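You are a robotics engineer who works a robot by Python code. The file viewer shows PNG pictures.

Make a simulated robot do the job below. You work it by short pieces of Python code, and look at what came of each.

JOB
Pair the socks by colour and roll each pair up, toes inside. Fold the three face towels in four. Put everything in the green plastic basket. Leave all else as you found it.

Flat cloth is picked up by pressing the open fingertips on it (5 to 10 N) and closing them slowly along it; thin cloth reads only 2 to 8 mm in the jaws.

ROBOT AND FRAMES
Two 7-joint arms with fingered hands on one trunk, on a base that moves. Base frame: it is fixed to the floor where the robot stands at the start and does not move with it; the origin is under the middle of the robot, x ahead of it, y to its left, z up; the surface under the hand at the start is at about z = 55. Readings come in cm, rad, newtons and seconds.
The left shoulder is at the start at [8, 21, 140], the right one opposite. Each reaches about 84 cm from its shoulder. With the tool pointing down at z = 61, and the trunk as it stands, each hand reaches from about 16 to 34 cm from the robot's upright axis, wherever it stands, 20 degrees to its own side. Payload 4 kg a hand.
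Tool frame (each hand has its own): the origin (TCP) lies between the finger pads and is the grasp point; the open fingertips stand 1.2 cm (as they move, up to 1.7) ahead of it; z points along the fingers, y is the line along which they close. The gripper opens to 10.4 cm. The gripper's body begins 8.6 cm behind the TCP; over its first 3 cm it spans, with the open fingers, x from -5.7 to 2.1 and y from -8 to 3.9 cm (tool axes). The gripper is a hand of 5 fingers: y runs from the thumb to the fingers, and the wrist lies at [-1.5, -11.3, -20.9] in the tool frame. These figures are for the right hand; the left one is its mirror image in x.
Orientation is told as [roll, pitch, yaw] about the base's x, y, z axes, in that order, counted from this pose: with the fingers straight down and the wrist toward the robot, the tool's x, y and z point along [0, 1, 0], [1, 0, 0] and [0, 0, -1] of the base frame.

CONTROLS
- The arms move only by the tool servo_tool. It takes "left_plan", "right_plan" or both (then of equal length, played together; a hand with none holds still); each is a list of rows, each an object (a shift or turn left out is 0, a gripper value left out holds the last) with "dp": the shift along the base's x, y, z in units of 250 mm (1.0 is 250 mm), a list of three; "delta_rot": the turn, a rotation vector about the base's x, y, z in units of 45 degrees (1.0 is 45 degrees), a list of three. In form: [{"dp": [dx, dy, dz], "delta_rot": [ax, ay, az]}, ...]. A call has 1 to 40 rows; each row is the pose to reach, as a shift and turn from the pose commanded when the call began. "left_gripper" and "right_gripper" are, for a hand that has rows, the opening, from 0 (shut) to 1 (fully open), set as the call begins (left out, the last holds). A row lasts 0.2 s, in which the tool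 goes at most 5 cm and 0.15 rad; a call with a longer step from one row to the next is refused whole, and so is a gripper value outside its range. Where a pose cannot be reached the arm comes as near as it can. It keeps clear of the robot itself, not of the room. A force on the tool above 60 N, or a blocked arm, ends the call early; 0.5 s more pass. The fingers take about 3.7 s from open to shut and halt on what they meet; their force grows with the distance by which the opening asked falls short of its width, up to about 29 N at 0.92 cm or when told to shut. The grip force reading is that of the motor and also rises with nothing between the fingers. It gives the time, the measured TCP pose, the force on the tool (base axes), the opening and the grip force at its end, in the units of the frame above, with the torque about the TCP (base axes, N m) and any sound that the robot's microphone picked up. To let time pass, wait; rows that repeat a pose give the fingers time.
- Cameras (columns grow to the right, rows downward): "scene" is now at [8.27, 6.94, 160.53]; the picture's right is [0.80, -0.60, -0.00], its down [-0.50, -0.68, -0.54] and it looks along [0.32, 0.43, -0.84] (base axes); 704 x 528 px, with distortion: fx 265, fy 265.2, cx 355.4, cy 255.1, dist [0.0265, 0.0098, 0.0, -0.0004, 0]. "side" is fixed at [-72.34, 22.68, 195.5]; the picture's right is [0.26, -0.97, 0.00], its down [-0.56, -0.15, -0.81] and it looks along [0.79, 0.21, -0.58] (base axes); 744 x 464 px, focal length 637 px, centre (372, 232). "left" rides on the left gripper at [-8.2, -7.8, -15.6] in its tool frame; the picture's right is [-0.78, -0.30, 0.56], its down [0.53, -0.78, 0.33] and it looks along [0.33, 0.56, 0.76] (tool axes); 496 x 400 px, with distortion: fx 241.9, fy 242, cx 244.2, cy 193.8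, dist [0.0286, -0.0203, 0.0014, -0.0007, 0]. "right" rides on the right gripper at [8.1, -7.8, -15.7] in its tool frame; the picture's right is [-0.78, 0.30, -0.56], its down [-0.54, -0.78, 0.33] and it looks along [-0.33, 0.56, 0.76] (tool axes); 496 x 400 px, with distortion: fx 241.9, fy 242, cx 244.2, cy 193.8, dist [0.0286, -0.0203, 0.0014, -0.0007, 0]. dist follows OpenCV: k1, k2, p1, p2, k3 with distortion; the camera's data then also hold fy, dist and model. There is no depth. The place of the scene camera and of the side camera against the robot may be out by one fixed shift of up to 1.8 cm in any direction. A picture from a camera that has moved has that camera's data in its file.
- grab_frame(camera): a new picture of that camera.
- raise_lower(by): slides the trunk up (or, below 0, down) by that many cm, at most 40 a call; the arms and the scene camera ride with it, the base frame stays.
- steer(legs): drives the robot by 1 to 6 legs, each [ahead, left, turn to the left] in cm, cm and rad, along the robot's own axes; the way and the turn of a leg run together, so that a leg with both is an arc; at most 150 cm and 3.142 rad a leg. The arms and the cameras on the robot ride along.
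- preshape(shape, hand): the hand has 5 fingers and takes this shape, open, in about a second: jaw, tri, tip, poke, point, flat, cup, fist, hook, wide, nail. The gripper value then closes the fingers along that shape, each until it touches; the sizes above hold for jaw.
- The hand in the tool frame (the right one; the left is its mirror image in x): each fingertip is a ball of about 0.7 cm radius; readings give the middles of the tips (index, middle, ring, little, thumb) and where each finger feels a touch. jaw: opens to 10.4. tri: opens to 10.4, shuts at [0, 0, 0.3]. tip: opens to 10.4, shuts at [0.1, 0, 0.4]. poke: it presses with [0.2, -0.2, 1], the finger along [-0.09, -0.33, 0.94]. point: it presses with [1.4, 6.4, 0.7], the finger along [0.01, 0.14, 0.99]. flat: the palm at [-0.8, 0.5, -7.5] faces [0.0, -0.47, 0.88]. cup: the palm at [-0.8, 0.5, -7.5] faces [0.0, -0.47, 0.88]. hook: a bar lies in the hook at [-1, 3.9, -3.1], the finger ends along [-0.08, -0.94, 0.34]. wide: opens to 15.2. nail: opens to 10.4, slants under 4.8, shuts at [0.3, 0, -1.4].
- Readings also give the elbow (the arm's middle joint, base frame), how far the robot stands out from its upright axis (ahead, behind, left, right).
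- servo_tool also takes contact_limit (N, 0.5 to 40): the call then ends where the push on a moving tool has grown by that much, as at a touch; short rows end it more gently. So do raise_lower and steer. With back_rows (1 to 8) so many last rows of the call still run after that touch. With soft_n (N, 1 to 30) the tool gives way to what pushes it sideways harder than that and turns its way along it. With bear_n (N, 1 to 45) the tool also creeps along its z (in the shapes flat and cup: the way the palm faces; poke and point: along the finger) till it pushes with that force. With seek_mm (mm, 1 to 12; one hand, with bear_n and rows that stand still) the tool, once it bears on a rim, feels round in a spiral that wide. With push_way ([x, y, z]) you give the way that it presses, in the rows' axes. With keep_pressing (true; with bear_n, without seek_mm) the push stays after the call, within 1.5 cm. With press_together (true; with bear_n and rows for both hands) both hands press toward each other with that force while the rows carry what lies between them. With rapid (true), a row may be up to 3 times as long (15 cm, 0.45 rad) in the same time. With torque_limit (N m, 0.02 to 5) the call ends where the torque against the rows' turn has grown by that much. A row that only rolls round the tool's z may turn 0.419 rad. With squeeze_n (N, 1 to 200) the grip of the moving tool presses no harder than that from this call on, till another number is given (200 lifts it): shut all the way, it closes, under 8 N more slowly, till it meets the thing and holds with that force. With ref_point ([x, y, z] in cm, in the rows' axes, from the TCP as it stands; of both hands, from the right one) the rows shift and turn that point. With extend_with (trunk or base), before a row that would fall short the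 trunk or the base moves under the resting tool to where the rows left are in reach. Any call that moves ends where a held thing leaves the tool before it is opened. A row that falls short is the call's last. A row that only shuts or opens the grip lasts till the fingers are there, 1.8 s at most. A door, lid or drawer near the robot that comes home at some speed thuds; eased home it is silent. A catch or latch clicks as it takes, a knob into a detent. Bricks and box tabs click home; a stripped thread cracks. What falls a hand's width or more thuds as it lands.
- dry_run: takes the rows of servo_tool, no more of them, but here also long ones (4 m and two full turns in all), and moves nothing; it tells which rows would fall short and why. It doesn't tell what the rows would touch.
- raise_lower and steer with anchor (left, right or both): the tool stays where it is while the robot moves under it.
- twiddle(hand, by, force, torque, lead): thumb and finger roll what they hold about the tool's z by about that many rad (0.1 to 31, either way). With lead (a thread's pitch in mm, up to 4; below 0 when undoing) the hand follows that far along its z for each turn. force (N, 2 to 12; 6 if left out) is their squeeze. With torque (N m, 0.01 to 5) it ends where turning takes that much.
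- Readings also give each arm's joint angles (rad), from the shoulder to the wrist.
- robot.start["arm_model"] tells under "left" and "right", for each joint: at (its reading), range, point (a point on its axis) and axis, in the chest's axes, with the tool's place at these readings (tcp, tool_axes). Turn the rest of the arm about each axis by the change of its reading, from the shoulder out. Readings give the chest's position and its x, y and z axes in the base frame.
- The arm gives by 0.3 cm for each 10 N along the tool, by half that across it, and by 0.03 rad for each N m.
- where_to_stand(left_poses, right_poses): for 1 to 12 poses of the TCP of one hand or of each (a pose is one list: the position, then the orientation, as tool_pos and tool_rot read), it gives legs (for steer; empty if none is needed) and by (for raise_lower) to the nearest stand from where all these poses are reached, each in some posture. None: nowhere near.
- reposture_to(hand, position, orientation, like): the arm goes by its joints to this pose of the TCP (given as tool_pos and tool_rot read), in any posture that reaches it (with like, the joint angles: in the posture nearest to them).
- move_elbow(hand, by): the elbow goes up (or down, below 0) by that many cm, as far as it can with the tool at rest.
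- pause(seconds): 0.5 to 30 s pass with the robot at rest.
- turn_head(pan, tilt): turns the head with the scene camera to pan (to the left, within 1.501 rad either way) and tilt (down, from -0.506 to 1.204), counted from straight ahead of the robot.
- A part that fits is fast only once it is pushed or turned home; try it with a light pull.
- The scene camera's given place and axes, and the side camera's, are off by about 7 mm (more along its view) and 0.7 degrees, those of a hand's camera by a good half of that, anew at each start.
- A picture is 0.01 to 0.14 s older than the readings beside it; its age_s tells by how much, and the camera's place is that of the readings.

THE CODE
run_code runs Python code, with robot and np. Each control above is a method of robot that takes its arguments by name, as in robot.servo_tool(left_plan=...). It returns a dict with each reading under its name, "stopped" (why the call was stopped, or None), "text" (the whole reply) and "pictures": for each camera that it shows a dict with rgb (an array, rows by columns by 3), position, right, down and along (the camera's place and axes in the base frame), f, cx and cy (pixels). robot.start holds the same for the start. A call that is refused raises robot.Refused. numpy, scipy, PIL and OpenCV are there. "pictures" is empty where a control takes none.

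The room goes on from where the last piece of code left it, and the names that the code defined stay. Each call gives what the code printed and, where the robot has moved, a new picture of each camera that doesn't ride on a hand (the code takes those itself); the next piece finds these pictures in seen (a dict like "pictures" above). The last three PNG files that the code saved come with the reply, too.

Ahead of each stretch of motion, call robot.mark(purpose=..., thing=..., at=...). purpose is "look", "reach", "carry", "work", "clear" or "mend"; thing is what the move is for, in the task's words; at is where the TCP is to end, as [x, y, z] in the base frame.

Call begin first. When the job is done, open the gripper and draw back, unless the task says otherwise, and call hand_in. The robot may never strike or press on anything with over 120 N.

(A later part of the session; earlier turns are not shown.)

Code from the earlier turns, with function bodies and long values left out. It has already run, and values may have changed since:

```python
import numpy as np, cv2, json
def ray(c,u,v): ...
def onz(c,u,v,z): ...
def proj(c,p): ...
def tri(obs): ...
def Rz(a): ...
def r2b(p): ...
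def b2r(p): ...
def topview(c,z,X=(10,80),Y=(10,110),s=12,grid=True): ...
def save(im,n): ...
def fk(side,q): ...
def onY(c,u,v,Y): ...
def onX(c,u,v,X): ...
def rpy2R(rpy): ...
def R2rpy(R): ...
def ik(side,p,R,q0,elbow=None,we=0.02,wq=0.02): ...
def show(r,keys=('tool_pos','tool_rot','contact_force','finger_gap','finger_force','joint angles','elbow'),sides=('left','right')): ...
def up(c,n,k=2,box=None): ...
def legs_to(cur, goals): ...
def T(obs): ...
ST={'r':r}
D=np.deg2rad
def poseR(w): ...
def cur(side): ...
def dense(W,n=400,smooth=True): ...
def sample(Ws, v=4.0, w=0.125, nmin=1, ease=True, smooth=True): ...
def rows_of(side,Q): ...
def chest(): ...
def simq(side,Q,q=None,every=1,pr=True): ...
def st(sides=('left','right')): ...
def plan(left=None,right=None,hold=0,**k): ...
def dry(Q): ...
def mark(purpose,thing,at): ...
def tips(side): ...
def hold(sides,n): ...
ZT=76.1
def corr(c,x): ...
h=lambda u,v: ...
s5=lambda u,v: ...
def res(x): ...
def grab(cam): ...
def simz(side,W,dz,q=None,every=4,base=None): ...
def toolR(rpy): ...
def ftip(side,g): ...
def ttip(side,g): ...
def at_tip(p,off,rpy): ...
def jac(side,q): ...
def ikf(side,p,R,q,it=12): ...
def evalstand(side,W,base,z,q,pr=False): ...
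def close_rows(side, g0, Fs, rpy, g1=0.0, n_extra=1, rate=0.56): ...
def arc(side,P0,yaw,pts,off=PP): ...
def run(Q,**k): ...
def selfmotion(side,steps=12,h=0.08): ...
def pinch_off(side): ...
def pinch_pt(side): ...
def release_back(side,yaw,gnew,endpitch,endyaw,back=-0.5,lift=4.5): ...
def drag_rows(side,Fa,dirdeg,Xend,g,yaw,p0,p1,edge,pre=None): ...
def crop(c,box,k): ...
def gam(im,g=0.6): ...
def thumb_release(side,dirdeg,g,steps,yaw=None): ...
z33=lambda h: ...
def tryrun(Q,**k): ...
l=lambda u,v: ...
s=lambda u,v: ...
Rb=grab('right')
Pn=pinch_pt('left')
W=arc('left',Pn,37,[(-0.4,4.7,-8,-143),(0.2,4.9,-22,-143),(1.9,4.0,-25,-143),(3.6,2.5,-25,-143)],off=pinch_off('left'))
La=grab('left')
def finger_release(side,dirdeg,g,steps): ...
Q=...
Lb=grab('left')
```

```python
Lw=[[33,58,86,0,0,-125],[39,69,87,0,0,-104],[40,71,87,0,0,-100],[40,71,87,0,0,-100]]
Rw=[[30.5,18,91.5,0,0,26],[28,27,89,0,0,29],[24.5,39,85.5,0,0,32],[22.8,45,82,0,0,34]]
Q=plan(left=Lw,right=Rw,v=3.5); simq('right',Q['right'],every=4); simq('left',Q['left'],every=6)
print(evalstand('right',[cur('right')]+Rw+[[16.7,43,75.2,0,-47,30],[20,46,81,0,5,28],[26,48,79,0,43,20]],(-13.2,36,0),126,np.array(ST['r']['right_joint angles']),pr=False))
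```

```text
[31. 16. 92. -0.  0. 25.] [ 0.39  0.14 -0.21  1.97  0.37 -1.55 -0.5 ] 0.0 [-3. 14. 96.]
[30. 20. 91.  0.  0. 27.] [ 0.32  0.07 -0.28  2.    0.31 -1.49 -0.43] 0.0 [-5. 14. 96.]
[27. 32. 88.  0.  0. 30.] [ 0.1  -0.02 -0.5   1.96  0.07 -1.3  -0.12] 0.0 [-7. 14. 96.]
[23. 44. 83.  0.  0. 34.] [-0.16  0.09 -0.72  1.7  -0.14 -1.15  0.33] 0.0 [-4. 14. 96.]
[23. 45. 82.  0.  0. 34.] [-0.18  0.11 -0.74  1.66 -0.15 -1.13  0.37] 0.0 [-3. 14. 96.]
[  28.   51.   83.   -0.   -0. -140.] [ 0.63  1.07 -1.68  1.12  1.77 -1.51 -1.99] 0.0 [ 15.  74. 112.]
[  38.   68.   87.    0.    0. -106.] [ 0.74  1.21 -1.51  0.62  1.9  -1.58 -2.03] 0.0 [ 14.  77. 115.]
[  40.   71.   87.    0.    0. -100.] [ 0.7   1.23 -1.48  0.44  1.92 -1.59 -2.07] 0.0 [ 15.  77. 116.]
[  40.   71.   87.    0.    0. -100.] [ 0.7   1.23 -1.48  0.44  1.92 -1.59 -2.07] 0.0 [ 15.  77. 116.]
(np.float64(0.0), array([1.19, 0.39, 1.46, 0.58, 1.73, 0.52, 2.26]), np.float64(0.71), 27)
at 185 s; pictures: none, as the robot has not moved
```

```python
mark('reach','black socks',Rw[-1])
ST['r']=robot.move_elbow(hand='right',by=7); st(['right'])
Q=plan(left=Lw,right=Rw,v=3.5); simq('right',Q['right'],every=20)
tryrun(Q,rg=5.6)
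Rb=grab('right'); Lb=grab('left')
save(np.hstack([gam(crop(Rb,(130,140,330,340),3),0.5),gam(topview(Rb,77.5,X=(16,40),Y=(38,58),s=25),0.5)[:600],gam(crop(Lb,(296,120,496,320),3),0.5)]),'a.png')
```

```text
t 187.0 stopped: None chest z 125.96
  right [31.0, 15.9, 91.9, -0.2, 0.0, 25.0] F [-0.3, -1.5, 0.9] gap 9.84 gf 0.1 q [1.4, 0.67, -1.59, 1.98, 0.7, -1.23, 0.02] elb [-4.0, -4.0, 102.0]
[31. 16. 92. -0.  0. 25.] [ 1.38  0.67 -1.58  1.97  0.69 -1.23  0.03] 0.0 [ -3.  -4. 102.]
[23. 45. 82.  0.  0. 34.] [ 0.33  0.34 -1.47  1.66 -0.04 -1.15  0.64] 0.0 [ 4. 10. 98.]
t 190.9 stopped: None chest z 125.89
  left [40.0, 71.0, 87.0, -0.2, 0.2, -100.2] F [0.9, 0.3, -0.3] gap 1.63 gf 0.0 q [0.72, 1.23, -1.49, 0.48, 1.92, -1.59, -2.05] elb [14.0, 77.0, 116.0]
  right [22.8, 45.1, 82.0, 0.0, 0.1, 34.0] F [-0.6, -1.2, -0.6] gap 5.54 gf 0.0 q [0.34, 0.28, -1.43, 1.67, -0.06, -1.16, 0.59] elb [2.0, 11.0, 97.0]
at 191 s; pictures: scene, side, a.png
```

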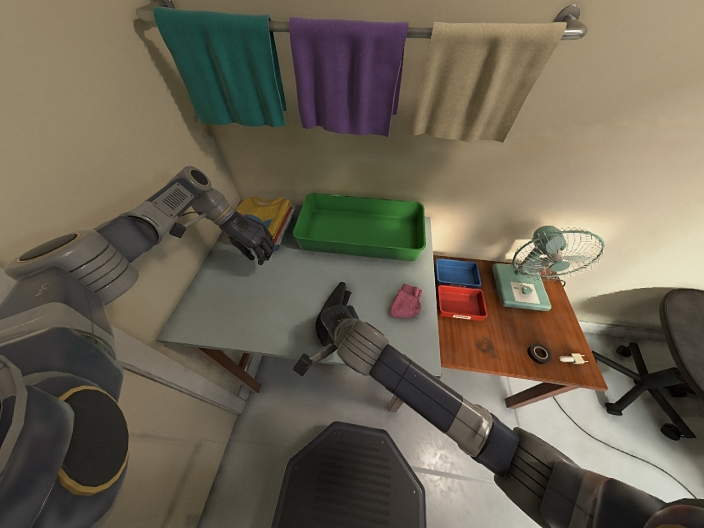

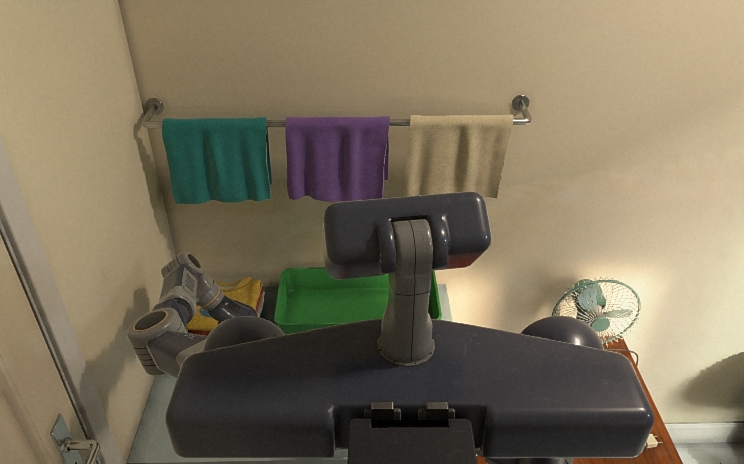

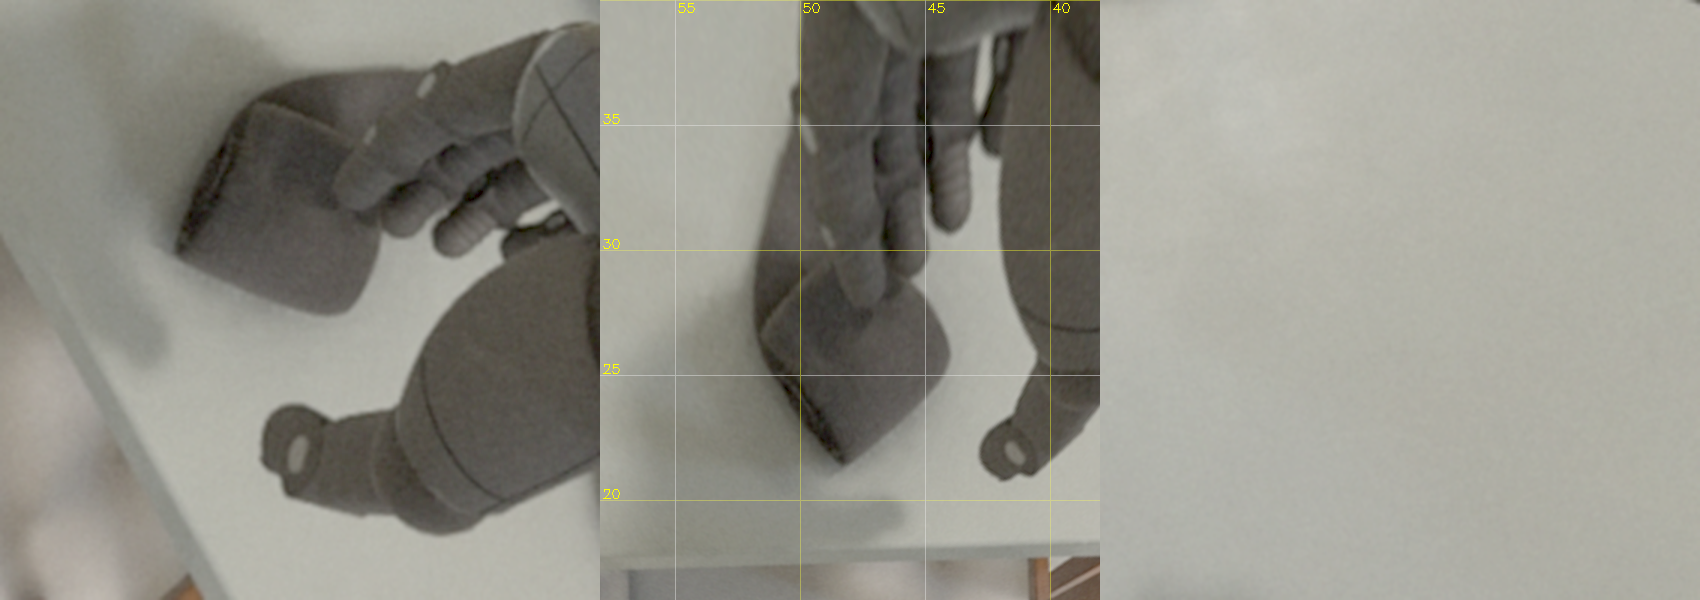

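```python
Q,Fb=drag_rows('right',[25.4,47.7,77.8],30,18.9,5.55,30,0,-46,18.3)
Qc=close_rows('right',5.55,[Fb,Fb+[-0.45,-0.25,0],Fb+[-0.45,-0.25,0.3]],[0,-46,30],g1=0.6,n_extra=2)
d=robot.dry_run(right_plan=rows_of('right',np.vstack([Q['right'],Qc['right']]))); print(d['text'][:200]); simq('right',Q['right'],every=5)
if d['text'].startswith('every'):
    mark('work','black socks',Q['right'][-1])
    run(Q); Ra=grab('right')
    if np.abs(cur('right')-Q['right'][-1]).max()<1.0:
        run(Qc,rg=0,squeeze_n=8); print(b2r(tips('right')).round(1),pinch_pt('right').round(1))
    Rb=grab('right'); SCb=grab('scene'); Lb=grab('left'); pc=proj(Lb,r2b([24,46,78]))[0]; print(pc)
    bx=(int(min(pc[0]-60,376)),int(pc[1]-60)); 
    save(np.hstack([gam(crop(Rb,(150,150,300,300),4),0.5),gam(topview(SCb,77.5,X=(12,42),Y=(36,58),s=20)[:600],0.6),gam(crop(Lb,(bx[0],bx[1],bx[0]+120,bx[1]+120),5),0.5)]),'a.png')
```

```text
every row is in reach
right fingertips at the last pose, as now bent (base frame): [[7.3, 48.8, 79.9], [8.5, 47.6, 79.9], [9.6, 46.2, 80.3], [10.1, 44.6, 81.2], [4.2, 44.9, 74.9]]
[23. 45. 81.  0.  0. 33.] [ 0.29  0.29 -1.41  1.64 -0.08 -1.15  0.63] 0.0 [ 2. 11. 97.]
[22. 46. 78.  0.  0. 30.] [ 0.22  0.27 -1.4   1.53 -0.16 -1.08  0.76] 0.0 [ 2. 11. 97.]
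[ 19.  44.  77.   0. -13.  30.] [ 0.78  0.38 -2.23  1.63 -0.54 -0.97  1.26] 0.0 [ 3.  5. 98.]
[ 16.  43.  76.   0. -46.  30.] [ 0.43  0.45 -2.57  1.24 -1.23 -1.41  2.25] 0.0 [  8.   8. 100.]
t 194.8 stopped: None chest z 125.92
  right [16.4, 42.8, 75.7, 0.4, -46.3, 29.8] F [1.3, -1.2, 0.3] gap 5.59 gf 0.1 q [0.35, 0.47, -2.56, 1.24, -1.18, -1.46, 2.27] elb [9.0, 9.0, 100.0]
t 197.6 stopped: None chest z 125.92
  right [17.4, 43.4, 77.7, -0.4, -45.9, 30.3] F [-1.5, -1.6, 0.8] gap 0.0 gf 7.7 q [0.36, 0.52, -2.54, 1.33, -1.16, -1.44, 2.2] elb [10.0, 8.0, 101.0]
[[17.8 44.2 77.6]
 [18.6 42.8 77.7]
 [18.9 41.  77.6]
 [18.9 39.4 78.6]
 [16.8 43.2 76.4]] [17.5 43.3 77. ]
[287.04676588  57.3068141 ]
at 198 s; pictures: scene, side, a.png
```

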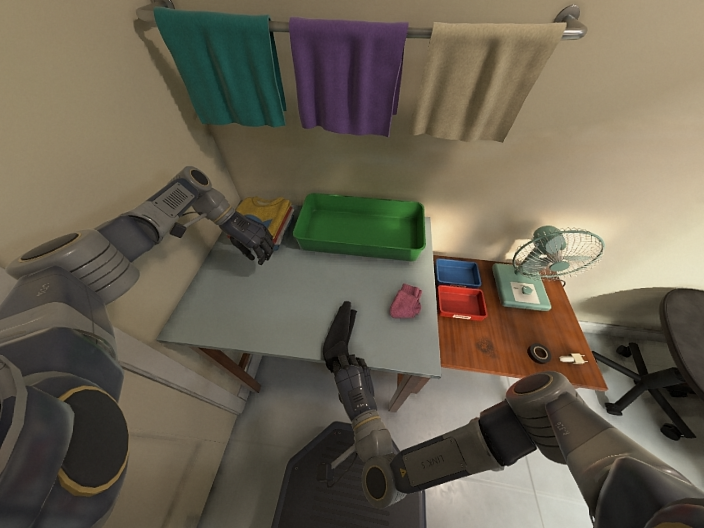

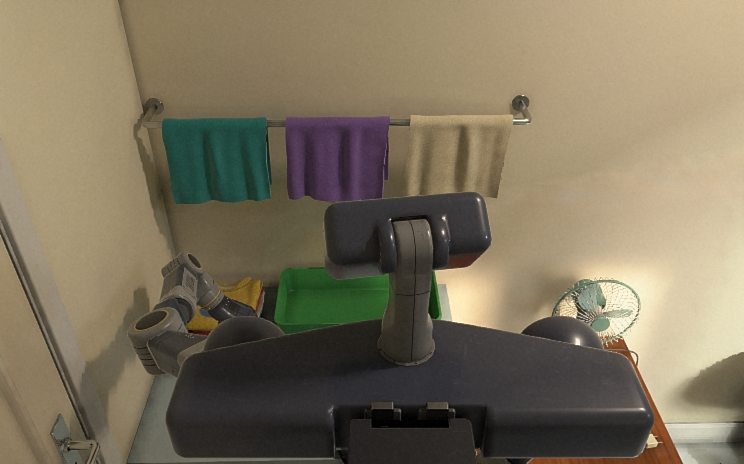

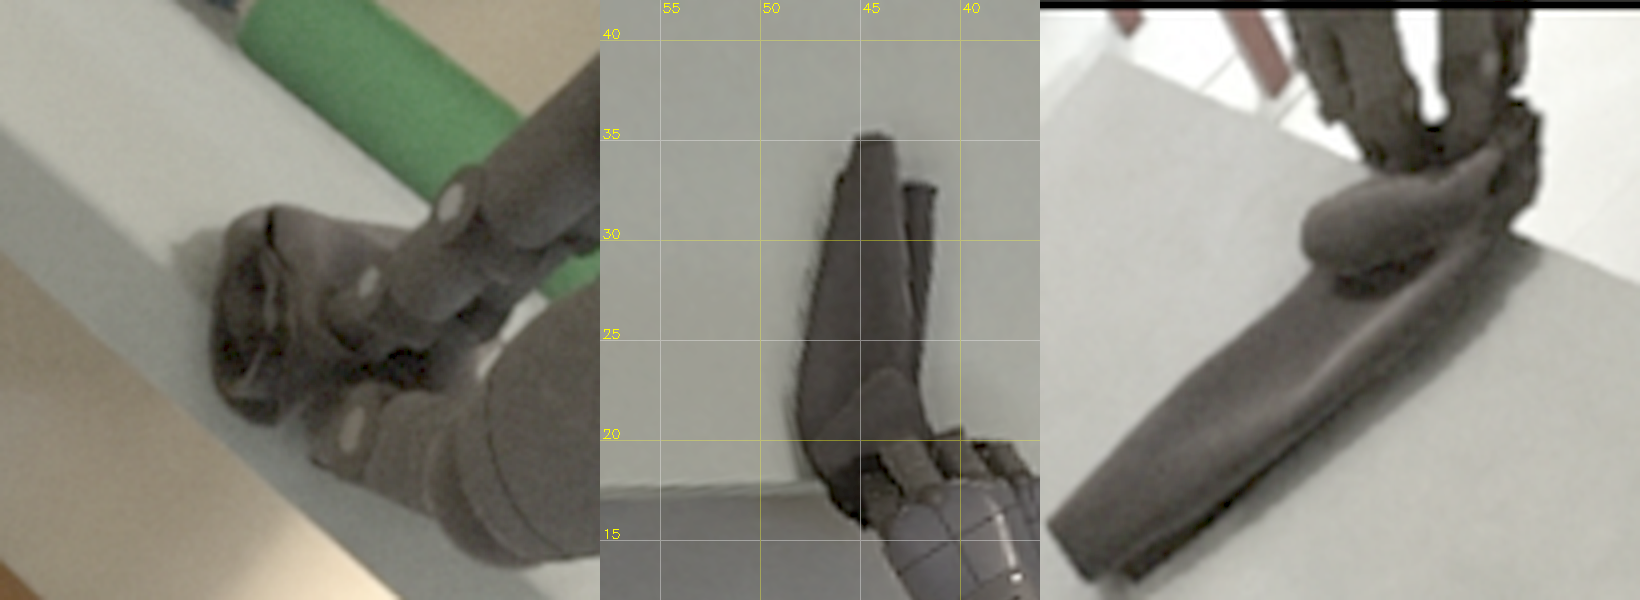

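```python
Pn=pinch_pt('right')
W=arc('right',Pn,15,[(0.5,2.7,-34,29),(2.0,4.5,-14,26),(4.3,5.2,8,23),(6.7,4.5,28,19),(8.5,3.0,45,16)],off=pinch_off('right'))
mark('work','black socks',W[-1])
r=tryrun(plan(right=W,v=1.7)); print(pinch_pt('right').round(1))
def three(x=(14,44),y=(34,56),box=(150,150,300,300),tgt=(25,45,78)):
    Rb=grab('right'); SCb=grab('scene'); Lb=grab('left'); pc=proj(Lb,r2b(tgt))[0]; bx=(int(np.clip(pc[0]-50,0,396)),int(np.clip(pc[1]-50,0,300)))
    return np.hstack([gam(crop(Rb,box,600/(box[3]-box[1])),0.5)[:600],gam(topview(SCb,77.5,X=x,Y=y,s=20)[:600],0.6),gam(crop(Lb,(bx[0],bx[1],bx[0]+100,bx[1]+100),6),0.5)])
save(three(),'a.png')
```

```text
t 201.1 stopped: None chest z 125.94
  right [26.4, 45.8, 79.1, 0.1, 45.2, 16.0] F [-1.8, -0.3, 1.4] gap 0.0 gf 7.4 q [-0.3, 0.95, -1.19, 0.72, 0.98, -1.44, 0.7] elb [18.0, 21.0, 108.0]
[25.9 45.5 79.1]
at 201 s; pictures: scene, side, a.png
```

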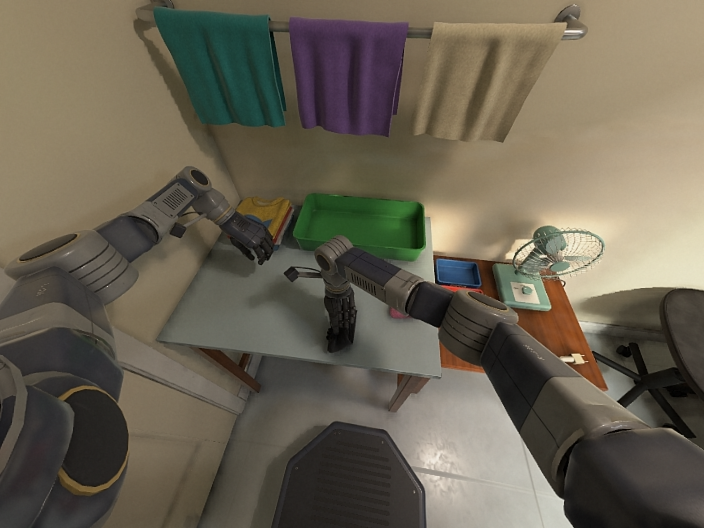

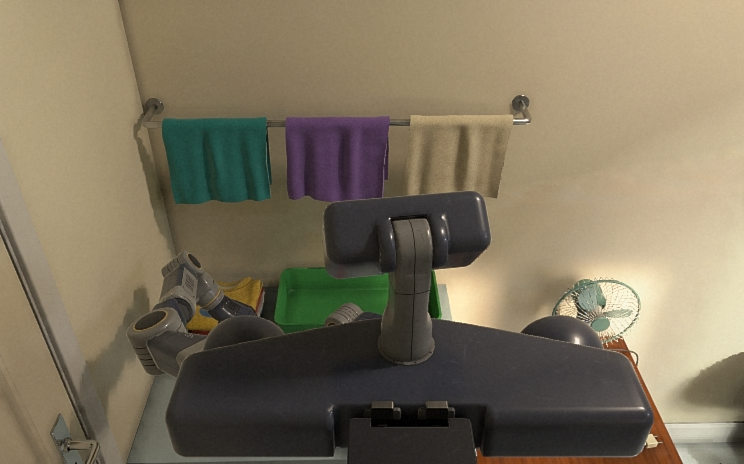

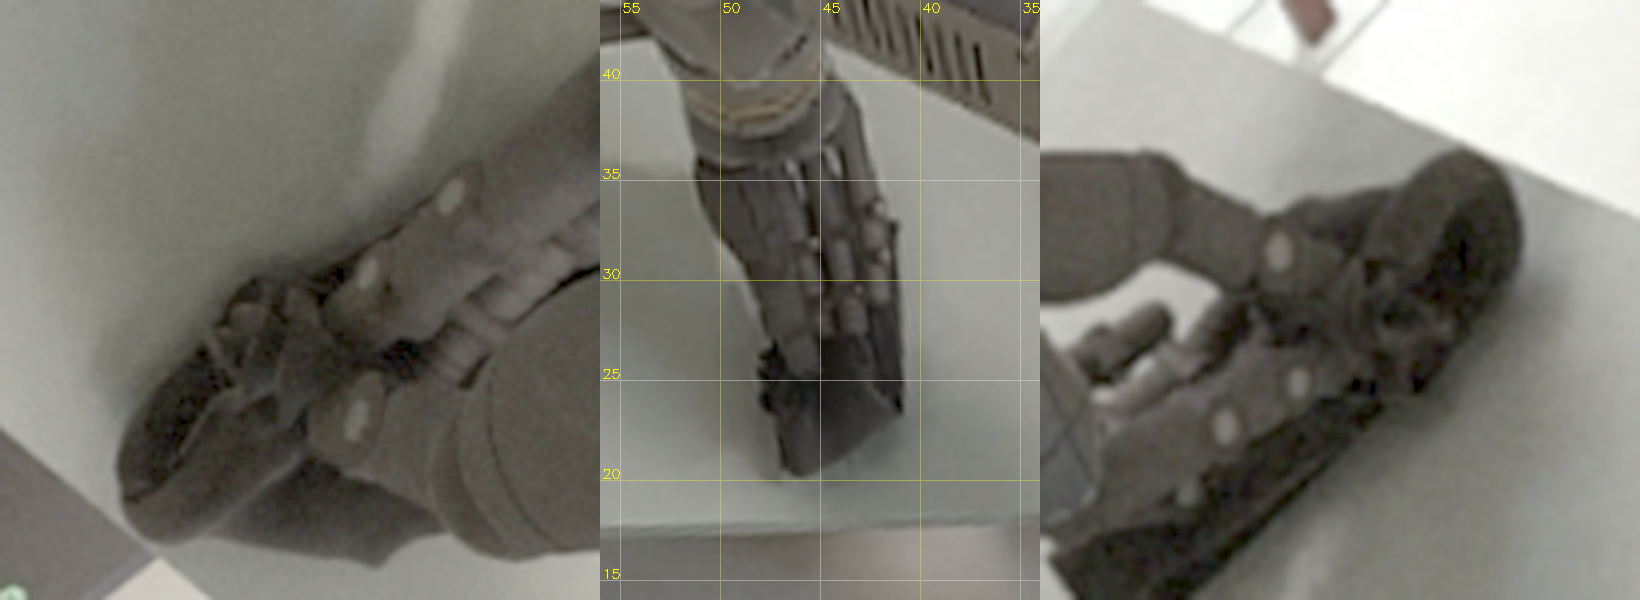

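```python
Q=thumb_release('right',8,1.6,[(0.05,3.4,39),(0.2,3.3,32),(0.5,3.15,25),(0.9,2.95,18),(1.3,2.75,12),(1.7,2.5,7),(2.0,2.3,3),(2.1,2.2,0),(2.1,3.0,0),(1.5,4.5,-3),(-1.0,6.0,-8),(-3.5,6.3,-12),(-4.5,6.3,-14)],yaw=14)
mark('clear','black socks',Q['right'][-1])
tryrun(Q,rg=1.6); print(b2r(tips('right')).round(1))
Rb=grab('right')
save(three(box=(130,130,310,310)),'a.png'); save(np.hstack([gam(topview(Rb,76.5,X=(16,40),Y=(36,56),s=22),0.5),gam(topview(Rb,78.3,X=(16,40),Y=(36,56),s=22),0.5)]),'b.png')
```

```text
t 204.5 stopped: None chest z 125.9
  right [22.2, 45.1, 83.1, -0.4, -14.1, 13.9] F [1.5, 0.2, 1.2] gap 1.45 gf 0.0 q [0.17, 0.62, -1.88, 1.67, -0.31, -1.44, 1.58] elb [12.0, 10.0, 102.0]
[[23.7 46.1 83. ]
 [24.  44.4 83.1]
 [24.3 42.8 83.4]
 [24.5 41.3 84.7]
 [20.8 44.7 82.4]]
at 205 s; pictures: scene, side, a.png, b.png
```

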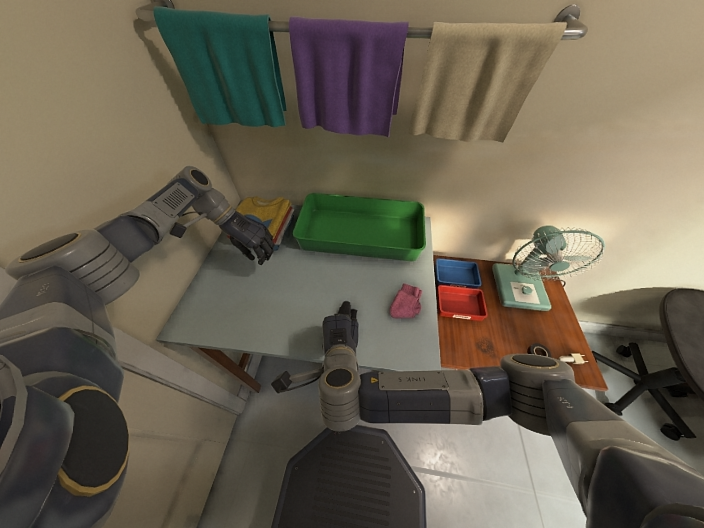

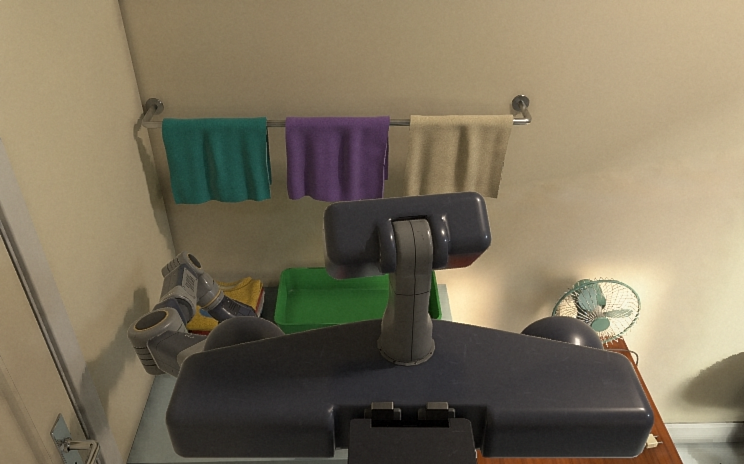

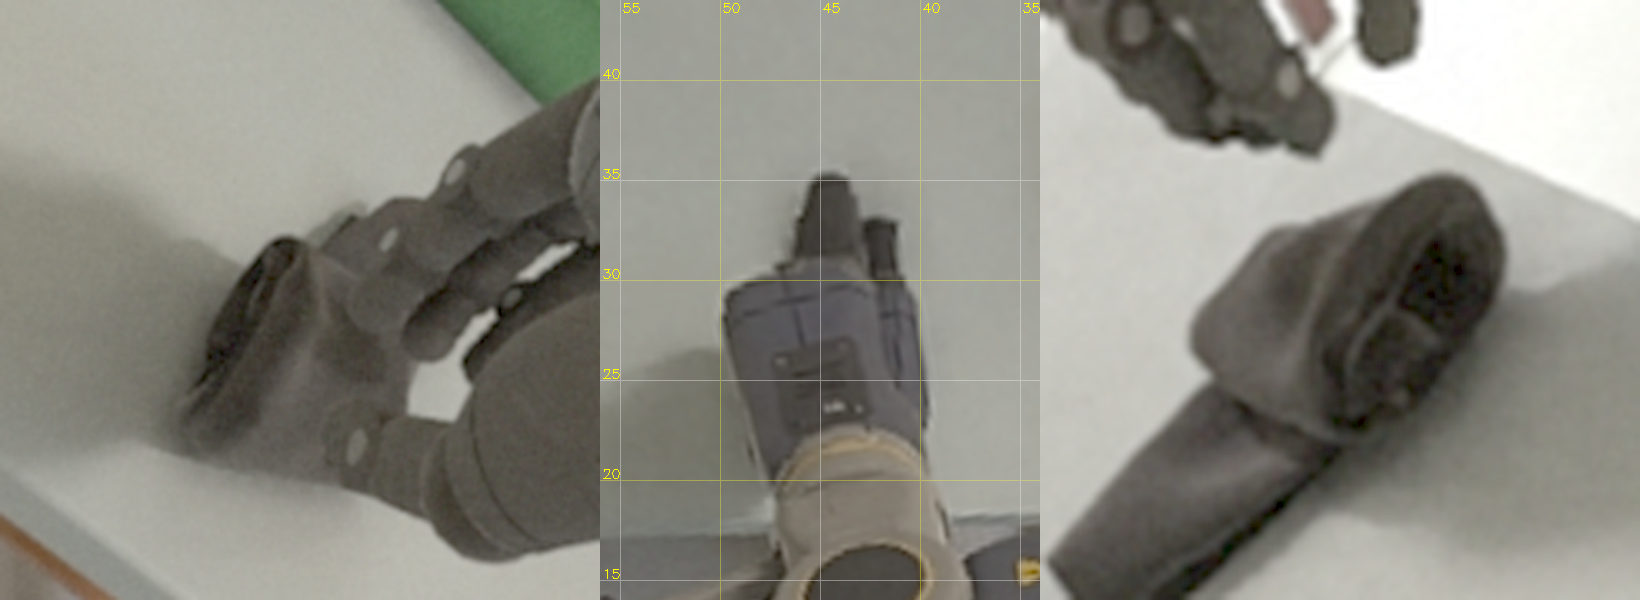

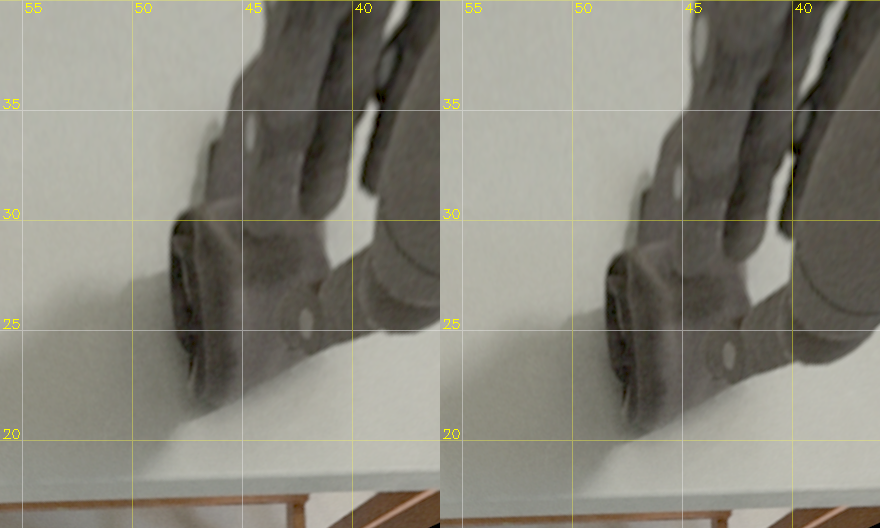

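```python
Q,Fb=drag_rows('right',[24.4,45.2,77.95],5,19.0,5.8,14,-10,-46,18.4,pre=[at_tip([24.0,45.2,82.3],ftip('right',3.5),[0,-10,14])])
Q['right']=np.vstack([[cur('right')]*2,Q['right']])
Qc=close_rows('right',5.8,[Fb,Fb+[-0.45,-0.1,0],Fb+[-0.45,-0.1,0.3]],[0,-46,14],g1=0.6,n_extra=2)
d=robot.dry_run(right_plan=rows_of('right',np.vstack([Q['right'],Qc['right']]))); print(d['text'][:200],len(Q['right']))
if d['text'].startswith('every'):
    mark('work','black socks',Q['right'][-1])
    run(Q,rg=5.8)
    if np.abs(cur('right')-Q['right'][-1]).max()<1.0:
        run(Qc,rg=0,squeeze_n=8); print(b2r(tips('right')).round(1),pinch_pt('right').round(1))
    save(three(x=(12,42),tgt=(21,45,78)),'a.png')
```

```text
every row is in reach
right fingertips at the last pose, as now bent (base frame): [[6.4, 48.8, 78.6], [7.2, 47.3, 78.6], [7.8, 45.7, 78.9], [7.9, 44.0, 79.9], [4.7, 47.2, 76.5]] 16
t 209.0 stopped: None chest z 125.93
  right [16.2, 44.3, 75.7, 0.6, -46.1, 13.8] F [0.5, 0.4, -0.8] gap 5.7 gf 0.1 q [-0.03, 0.3, -2.09, 1.09, -1.08, -1.63, 2.2] elb [5.0, 14.0, 98.0]
t 211.9 stopped: None chest z 125.93
  right [17.5, 44.6, 77.8, -0.3, -45.9, 13.9] F [-0.0, -2.1, -2.2] gap 0.0 gf 2.7 q [-0.01, 0.36, -2.12, 1.19, -1.02, -1.65, 2.13] elb [7.0, 13.0, 98.0]
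[[17.9 45.2 77.6]
 [18.2 43.6 77.9]
 [18.4 41.9 78. ]
 [18.1 40.3 79. ]
 [17.2 44.5 76.9]] [17.6 44.4 77.3]
at 212 s; pictures: scene, side, a.png
```

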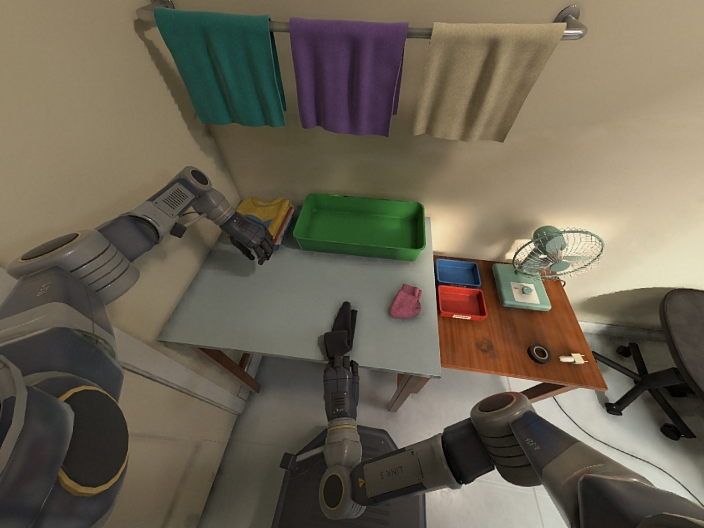

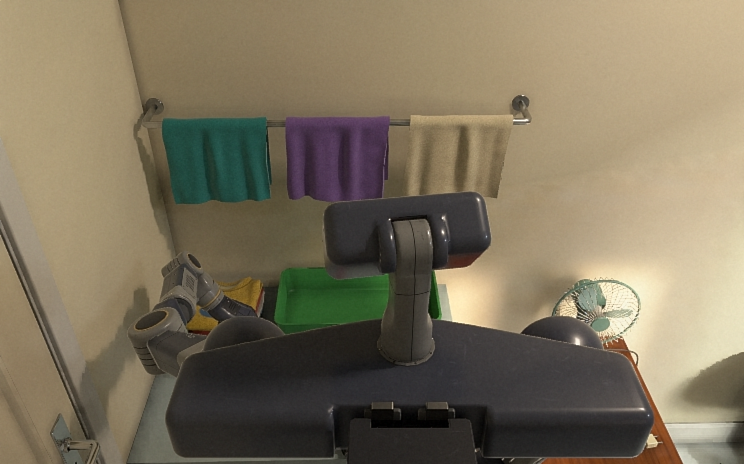

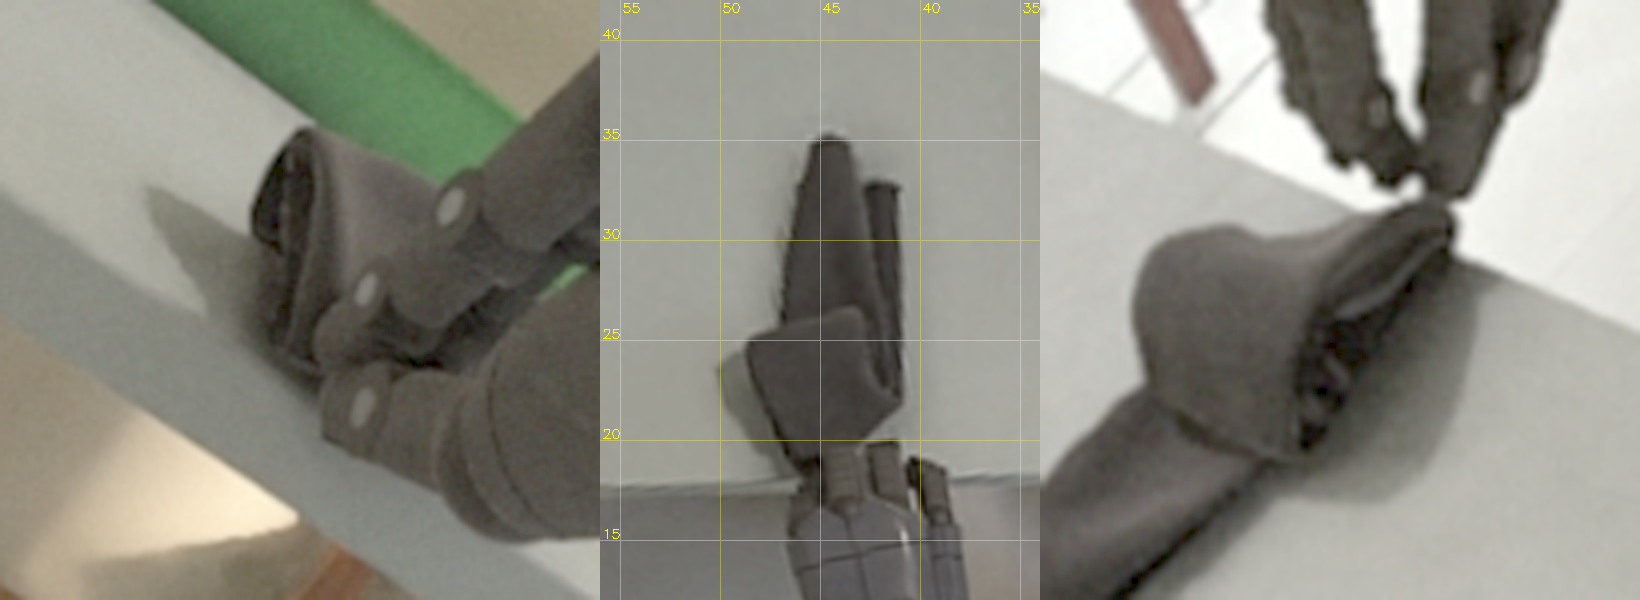

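```python
g=3.6; fp=ftip('right',g)
mark('work','black socks',[27,45,79])
W=[at_tip([17.8,44.5,80.2],ftip('right',1.5),[0,-30,12]),at_tip([20.3,44.7,81],fp,[0,-8,8]),at_tip([21.2,44.7,79],fp,[0,0,6]),at_tip([21.6,44.7,78.25],fp,[0,0,6])]
Qa=plan(right=W,v=1.8)['right']
Qb=sample({'right':[W[-1],at_tip([24.5,44.7,78.55],fp,[0,0,4]),at_tip([29.5,44.6,78.8],fp,[0,0,0])]},v=0.9,ease=False)['right']
tryrun({'right':np.vstack([Qa,Qb])},rg=g); print(b2r(tips('right')).round(1))
save(three(x=(14,44),tgt=(27,45,78)),'a.png')
```

```text
t 216.3 stopped: None chest z 125.97
  right [27.0, 44.9, 79.3, -0.1, 0.2, 0.1] F [-1.0, -0.2, -0.4] gap 3.64 gf 0.1 q [-0.03, 0.57, -1.42, 1.4, -0.08, -1.41, 1.46] elb [11.0, 14.0, 101.0]
[[29.5 45.6 79. ]
 [29.5 43.8 78.8]
 [29.6 42.1 79.3]
 [29.7 40.7 80.5]
 [24.5 45.  79.1]]
at 216 s; pictures: scene, side, a.png
```

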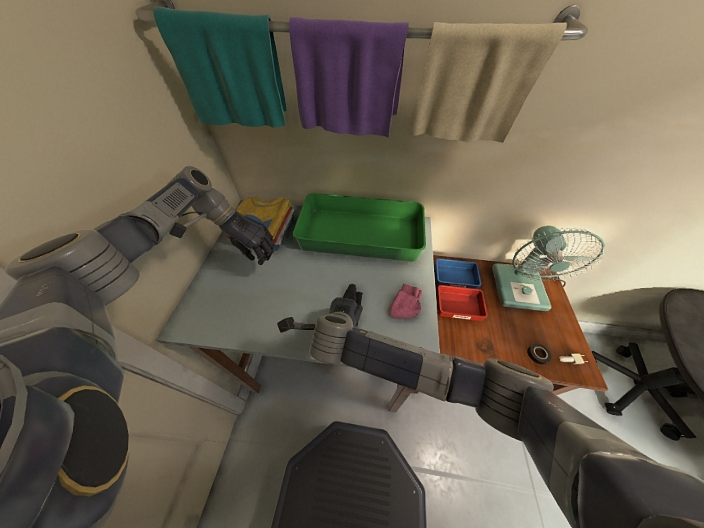

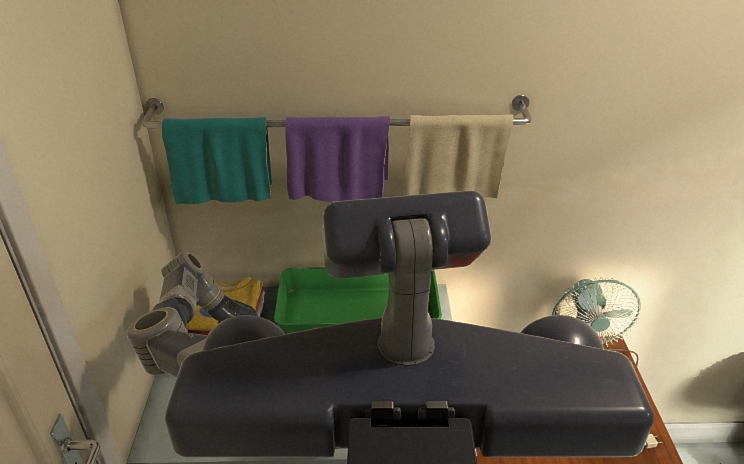

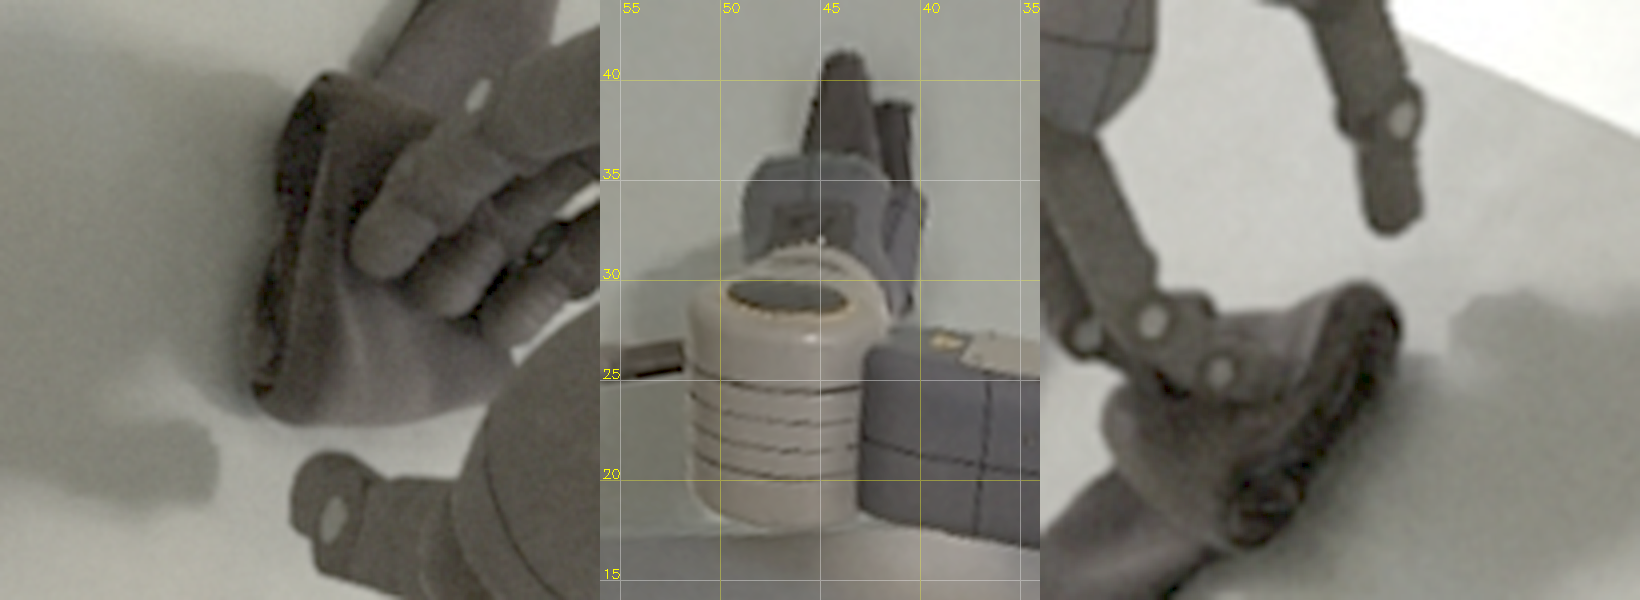

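```python
g=5.6; fp=ftip('right',g)
mark('mend','black socks',[25,44.5,78.3])
run(plan(right=[at_tip([29.2,44.6,80],ftip('right',4.6),[0,0,4]),at_tip([28.5,44.5,79.6],fp,[0,1,10])],v=1.0),rg=g,quiet=True)
run(plan(right=[at_tip([28.5,44.5,77.0],fp,[0,1,10])],v=0.45,ease=False),contact_limit=5)
tp=b2r(tips('right')); print(tp.round(2)); zf=tp[:2,2].mean()
Fa=np.array([28.5,44.5,zf+0.03]); uu=np.array([1,0.03,0]); s_end=9.5
ss=np.concatenate([np.linspace(0,4.6,5)[1:],np.linspace(4.6,s_end,8)[1:]])
Q={'right':np.array([at_tip(Fa-s_*uu,fp,[0,np.interp(s_,[0,4.6,s_end],[1,-3,-46]),np.interp(s_,[0,s_end],[10,14])]) for s_ in ss])}
mark('work','black socks',Q['right'][-1])
if ST['r']['stopped'] and zf>77.1:
    tryrun(Q,rg=g); print(b2r(tips('right')).round(1))
save(three(x=(12,42),tgt=(21,45,78)),'a.png')
```

```text
t 219.6 stopped: stopped in row 6 (right hand): the force on the tool changed by as much as was asked; the commanded pose now lies on the row's line, as far along as the tool got chest z 125.9
  right [25.1, 44.1, 78.1, 0.2, 0.8, 9.9] F [-0.4, -0.6, 2.3] gap 5.58 gf 0.0 q [0.15, 0.52, -1.56, 1.48, -0.09, -1.29, 1.32] elb [9.0, 11.0, 100.0]
[[28.41 45.34 77.66]
 [28.68 43.62 77.63]
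 [28.96 42.07 78.04]
 [29.47 40.51 79.27]
 [21.56 43.49 77.85]]
t 222.3 stopped: None chest z 125.9
  right [16.3, 43.8, 75.3, -0.3, -46.0, 14.1] F [-0.5, -1.4, -0.7] gap 5.58 gf 0.0 q [0.19, 0.22, -2.16, 1.09, -1.23, -1.54, 2.16] elb [2.0, 12.0, 97.0]
[[18.7 45.  77.6]
 [19.2 43.4 77.6]
 [19.2 41.8 77.9]
 [18.9 40.  78.9]
 [14.1 43.2 72.6]]
at 222 s; pictures: scene, side, a.png
```

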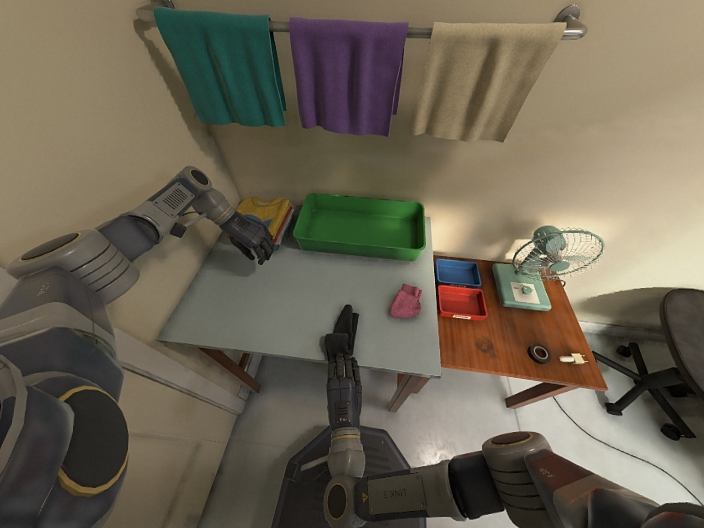

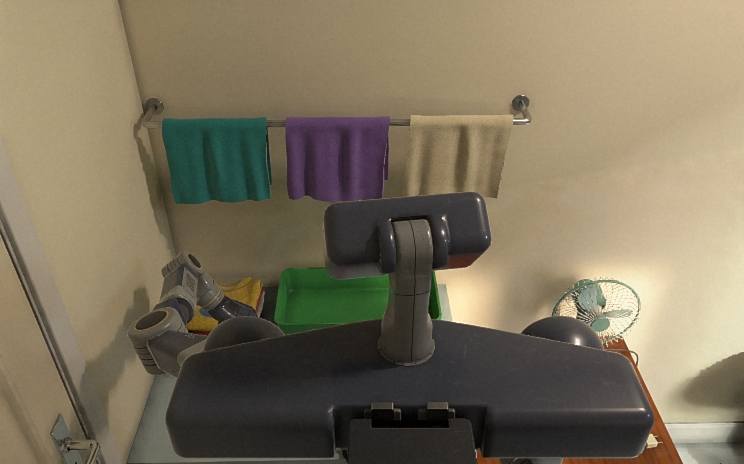

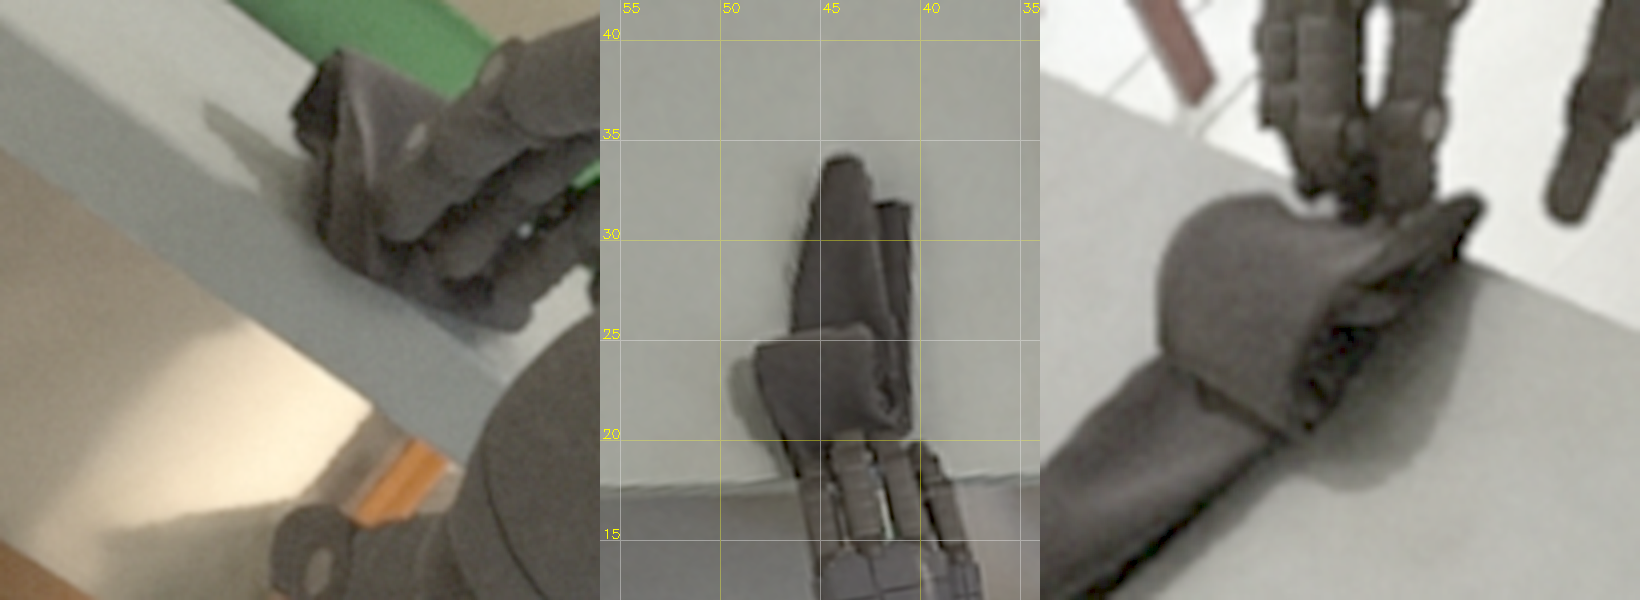

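```python
rp=[0,-44,14]
mark('mend','black socks',[18.5,44,76])
run(plan(right=[at_tip([19.3,44.3,79.6],fp,rp),at_tip([21.2,44.5,80.2],fp,rp)],v=1.3),rg=g,quiet=True)
run(plan(right=[at_tip([21.4,44.5,77.3],fp,rp)],v=0.45,ease=False),rg=g,contact_limit=5)
tp=b2r(tips('right')); print(tp.round(2)); zf=tp[:2,2].mean()
Fa=np.array([21.4,44.5,zf-0.05])
mark('work','black socks',[16.3,44,76])
if ST['r']['stopped'] and zf>77.1:
    tryrun({'right':np.array([at_tip(Fa-[s_,0,0],fp,rp) for s_ in (0.4,1.0,1.6,2.1,2.5)])},rg=g); print(b2r(tips('right')).round(1))
save(three(x=(12,42),tgt=(21,45,78)),'a.png')
```

```text
t 226.1 stopped: stopped in row 7 (right hand): the force on the tool changed by as much as was asked; the commanded pose now lies on the row's line, as far along as the tool got chest z 125.9
  right [18.6, 44.0, 75.4, 0.3, -44.2, 14.0] F [-0.2, 0.3, 2.2] gap 5.63 gf 0.1 q [0.2, 0.27, -2.14, 1.12, -1.17, -1.48, 2.15] elb [4.0, 12.0, 97.0]
[[21.18 45.29 77.54]
 [21.61 43.6  77.5 ]
 [21.87 42.   77.84]
 [21.43 40.26 78.83]
 [16.31 43.43 72.51]]
t 227.6 stopped: None chest z 125.9
  right [16.1, 44.1, 75.4, 0.3, -44.1, 14.0] F [0.8, -0.9, 1.7] gap 5.59 gf 0.1 q [0.18, 0.23, -2.16, 1.12, -1.18, -1.53, 2.14] elb [3.0, 12.0, 97.0]
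[[18.6 45.4 77.5]
 [19.1 43.7 77.5]
 [19.3 42.1 77.8]
 [18.9 40.3 78.8]
 [13.8 43.5 72.5]]
at 228 s; pictures: scene, side, a.png
```

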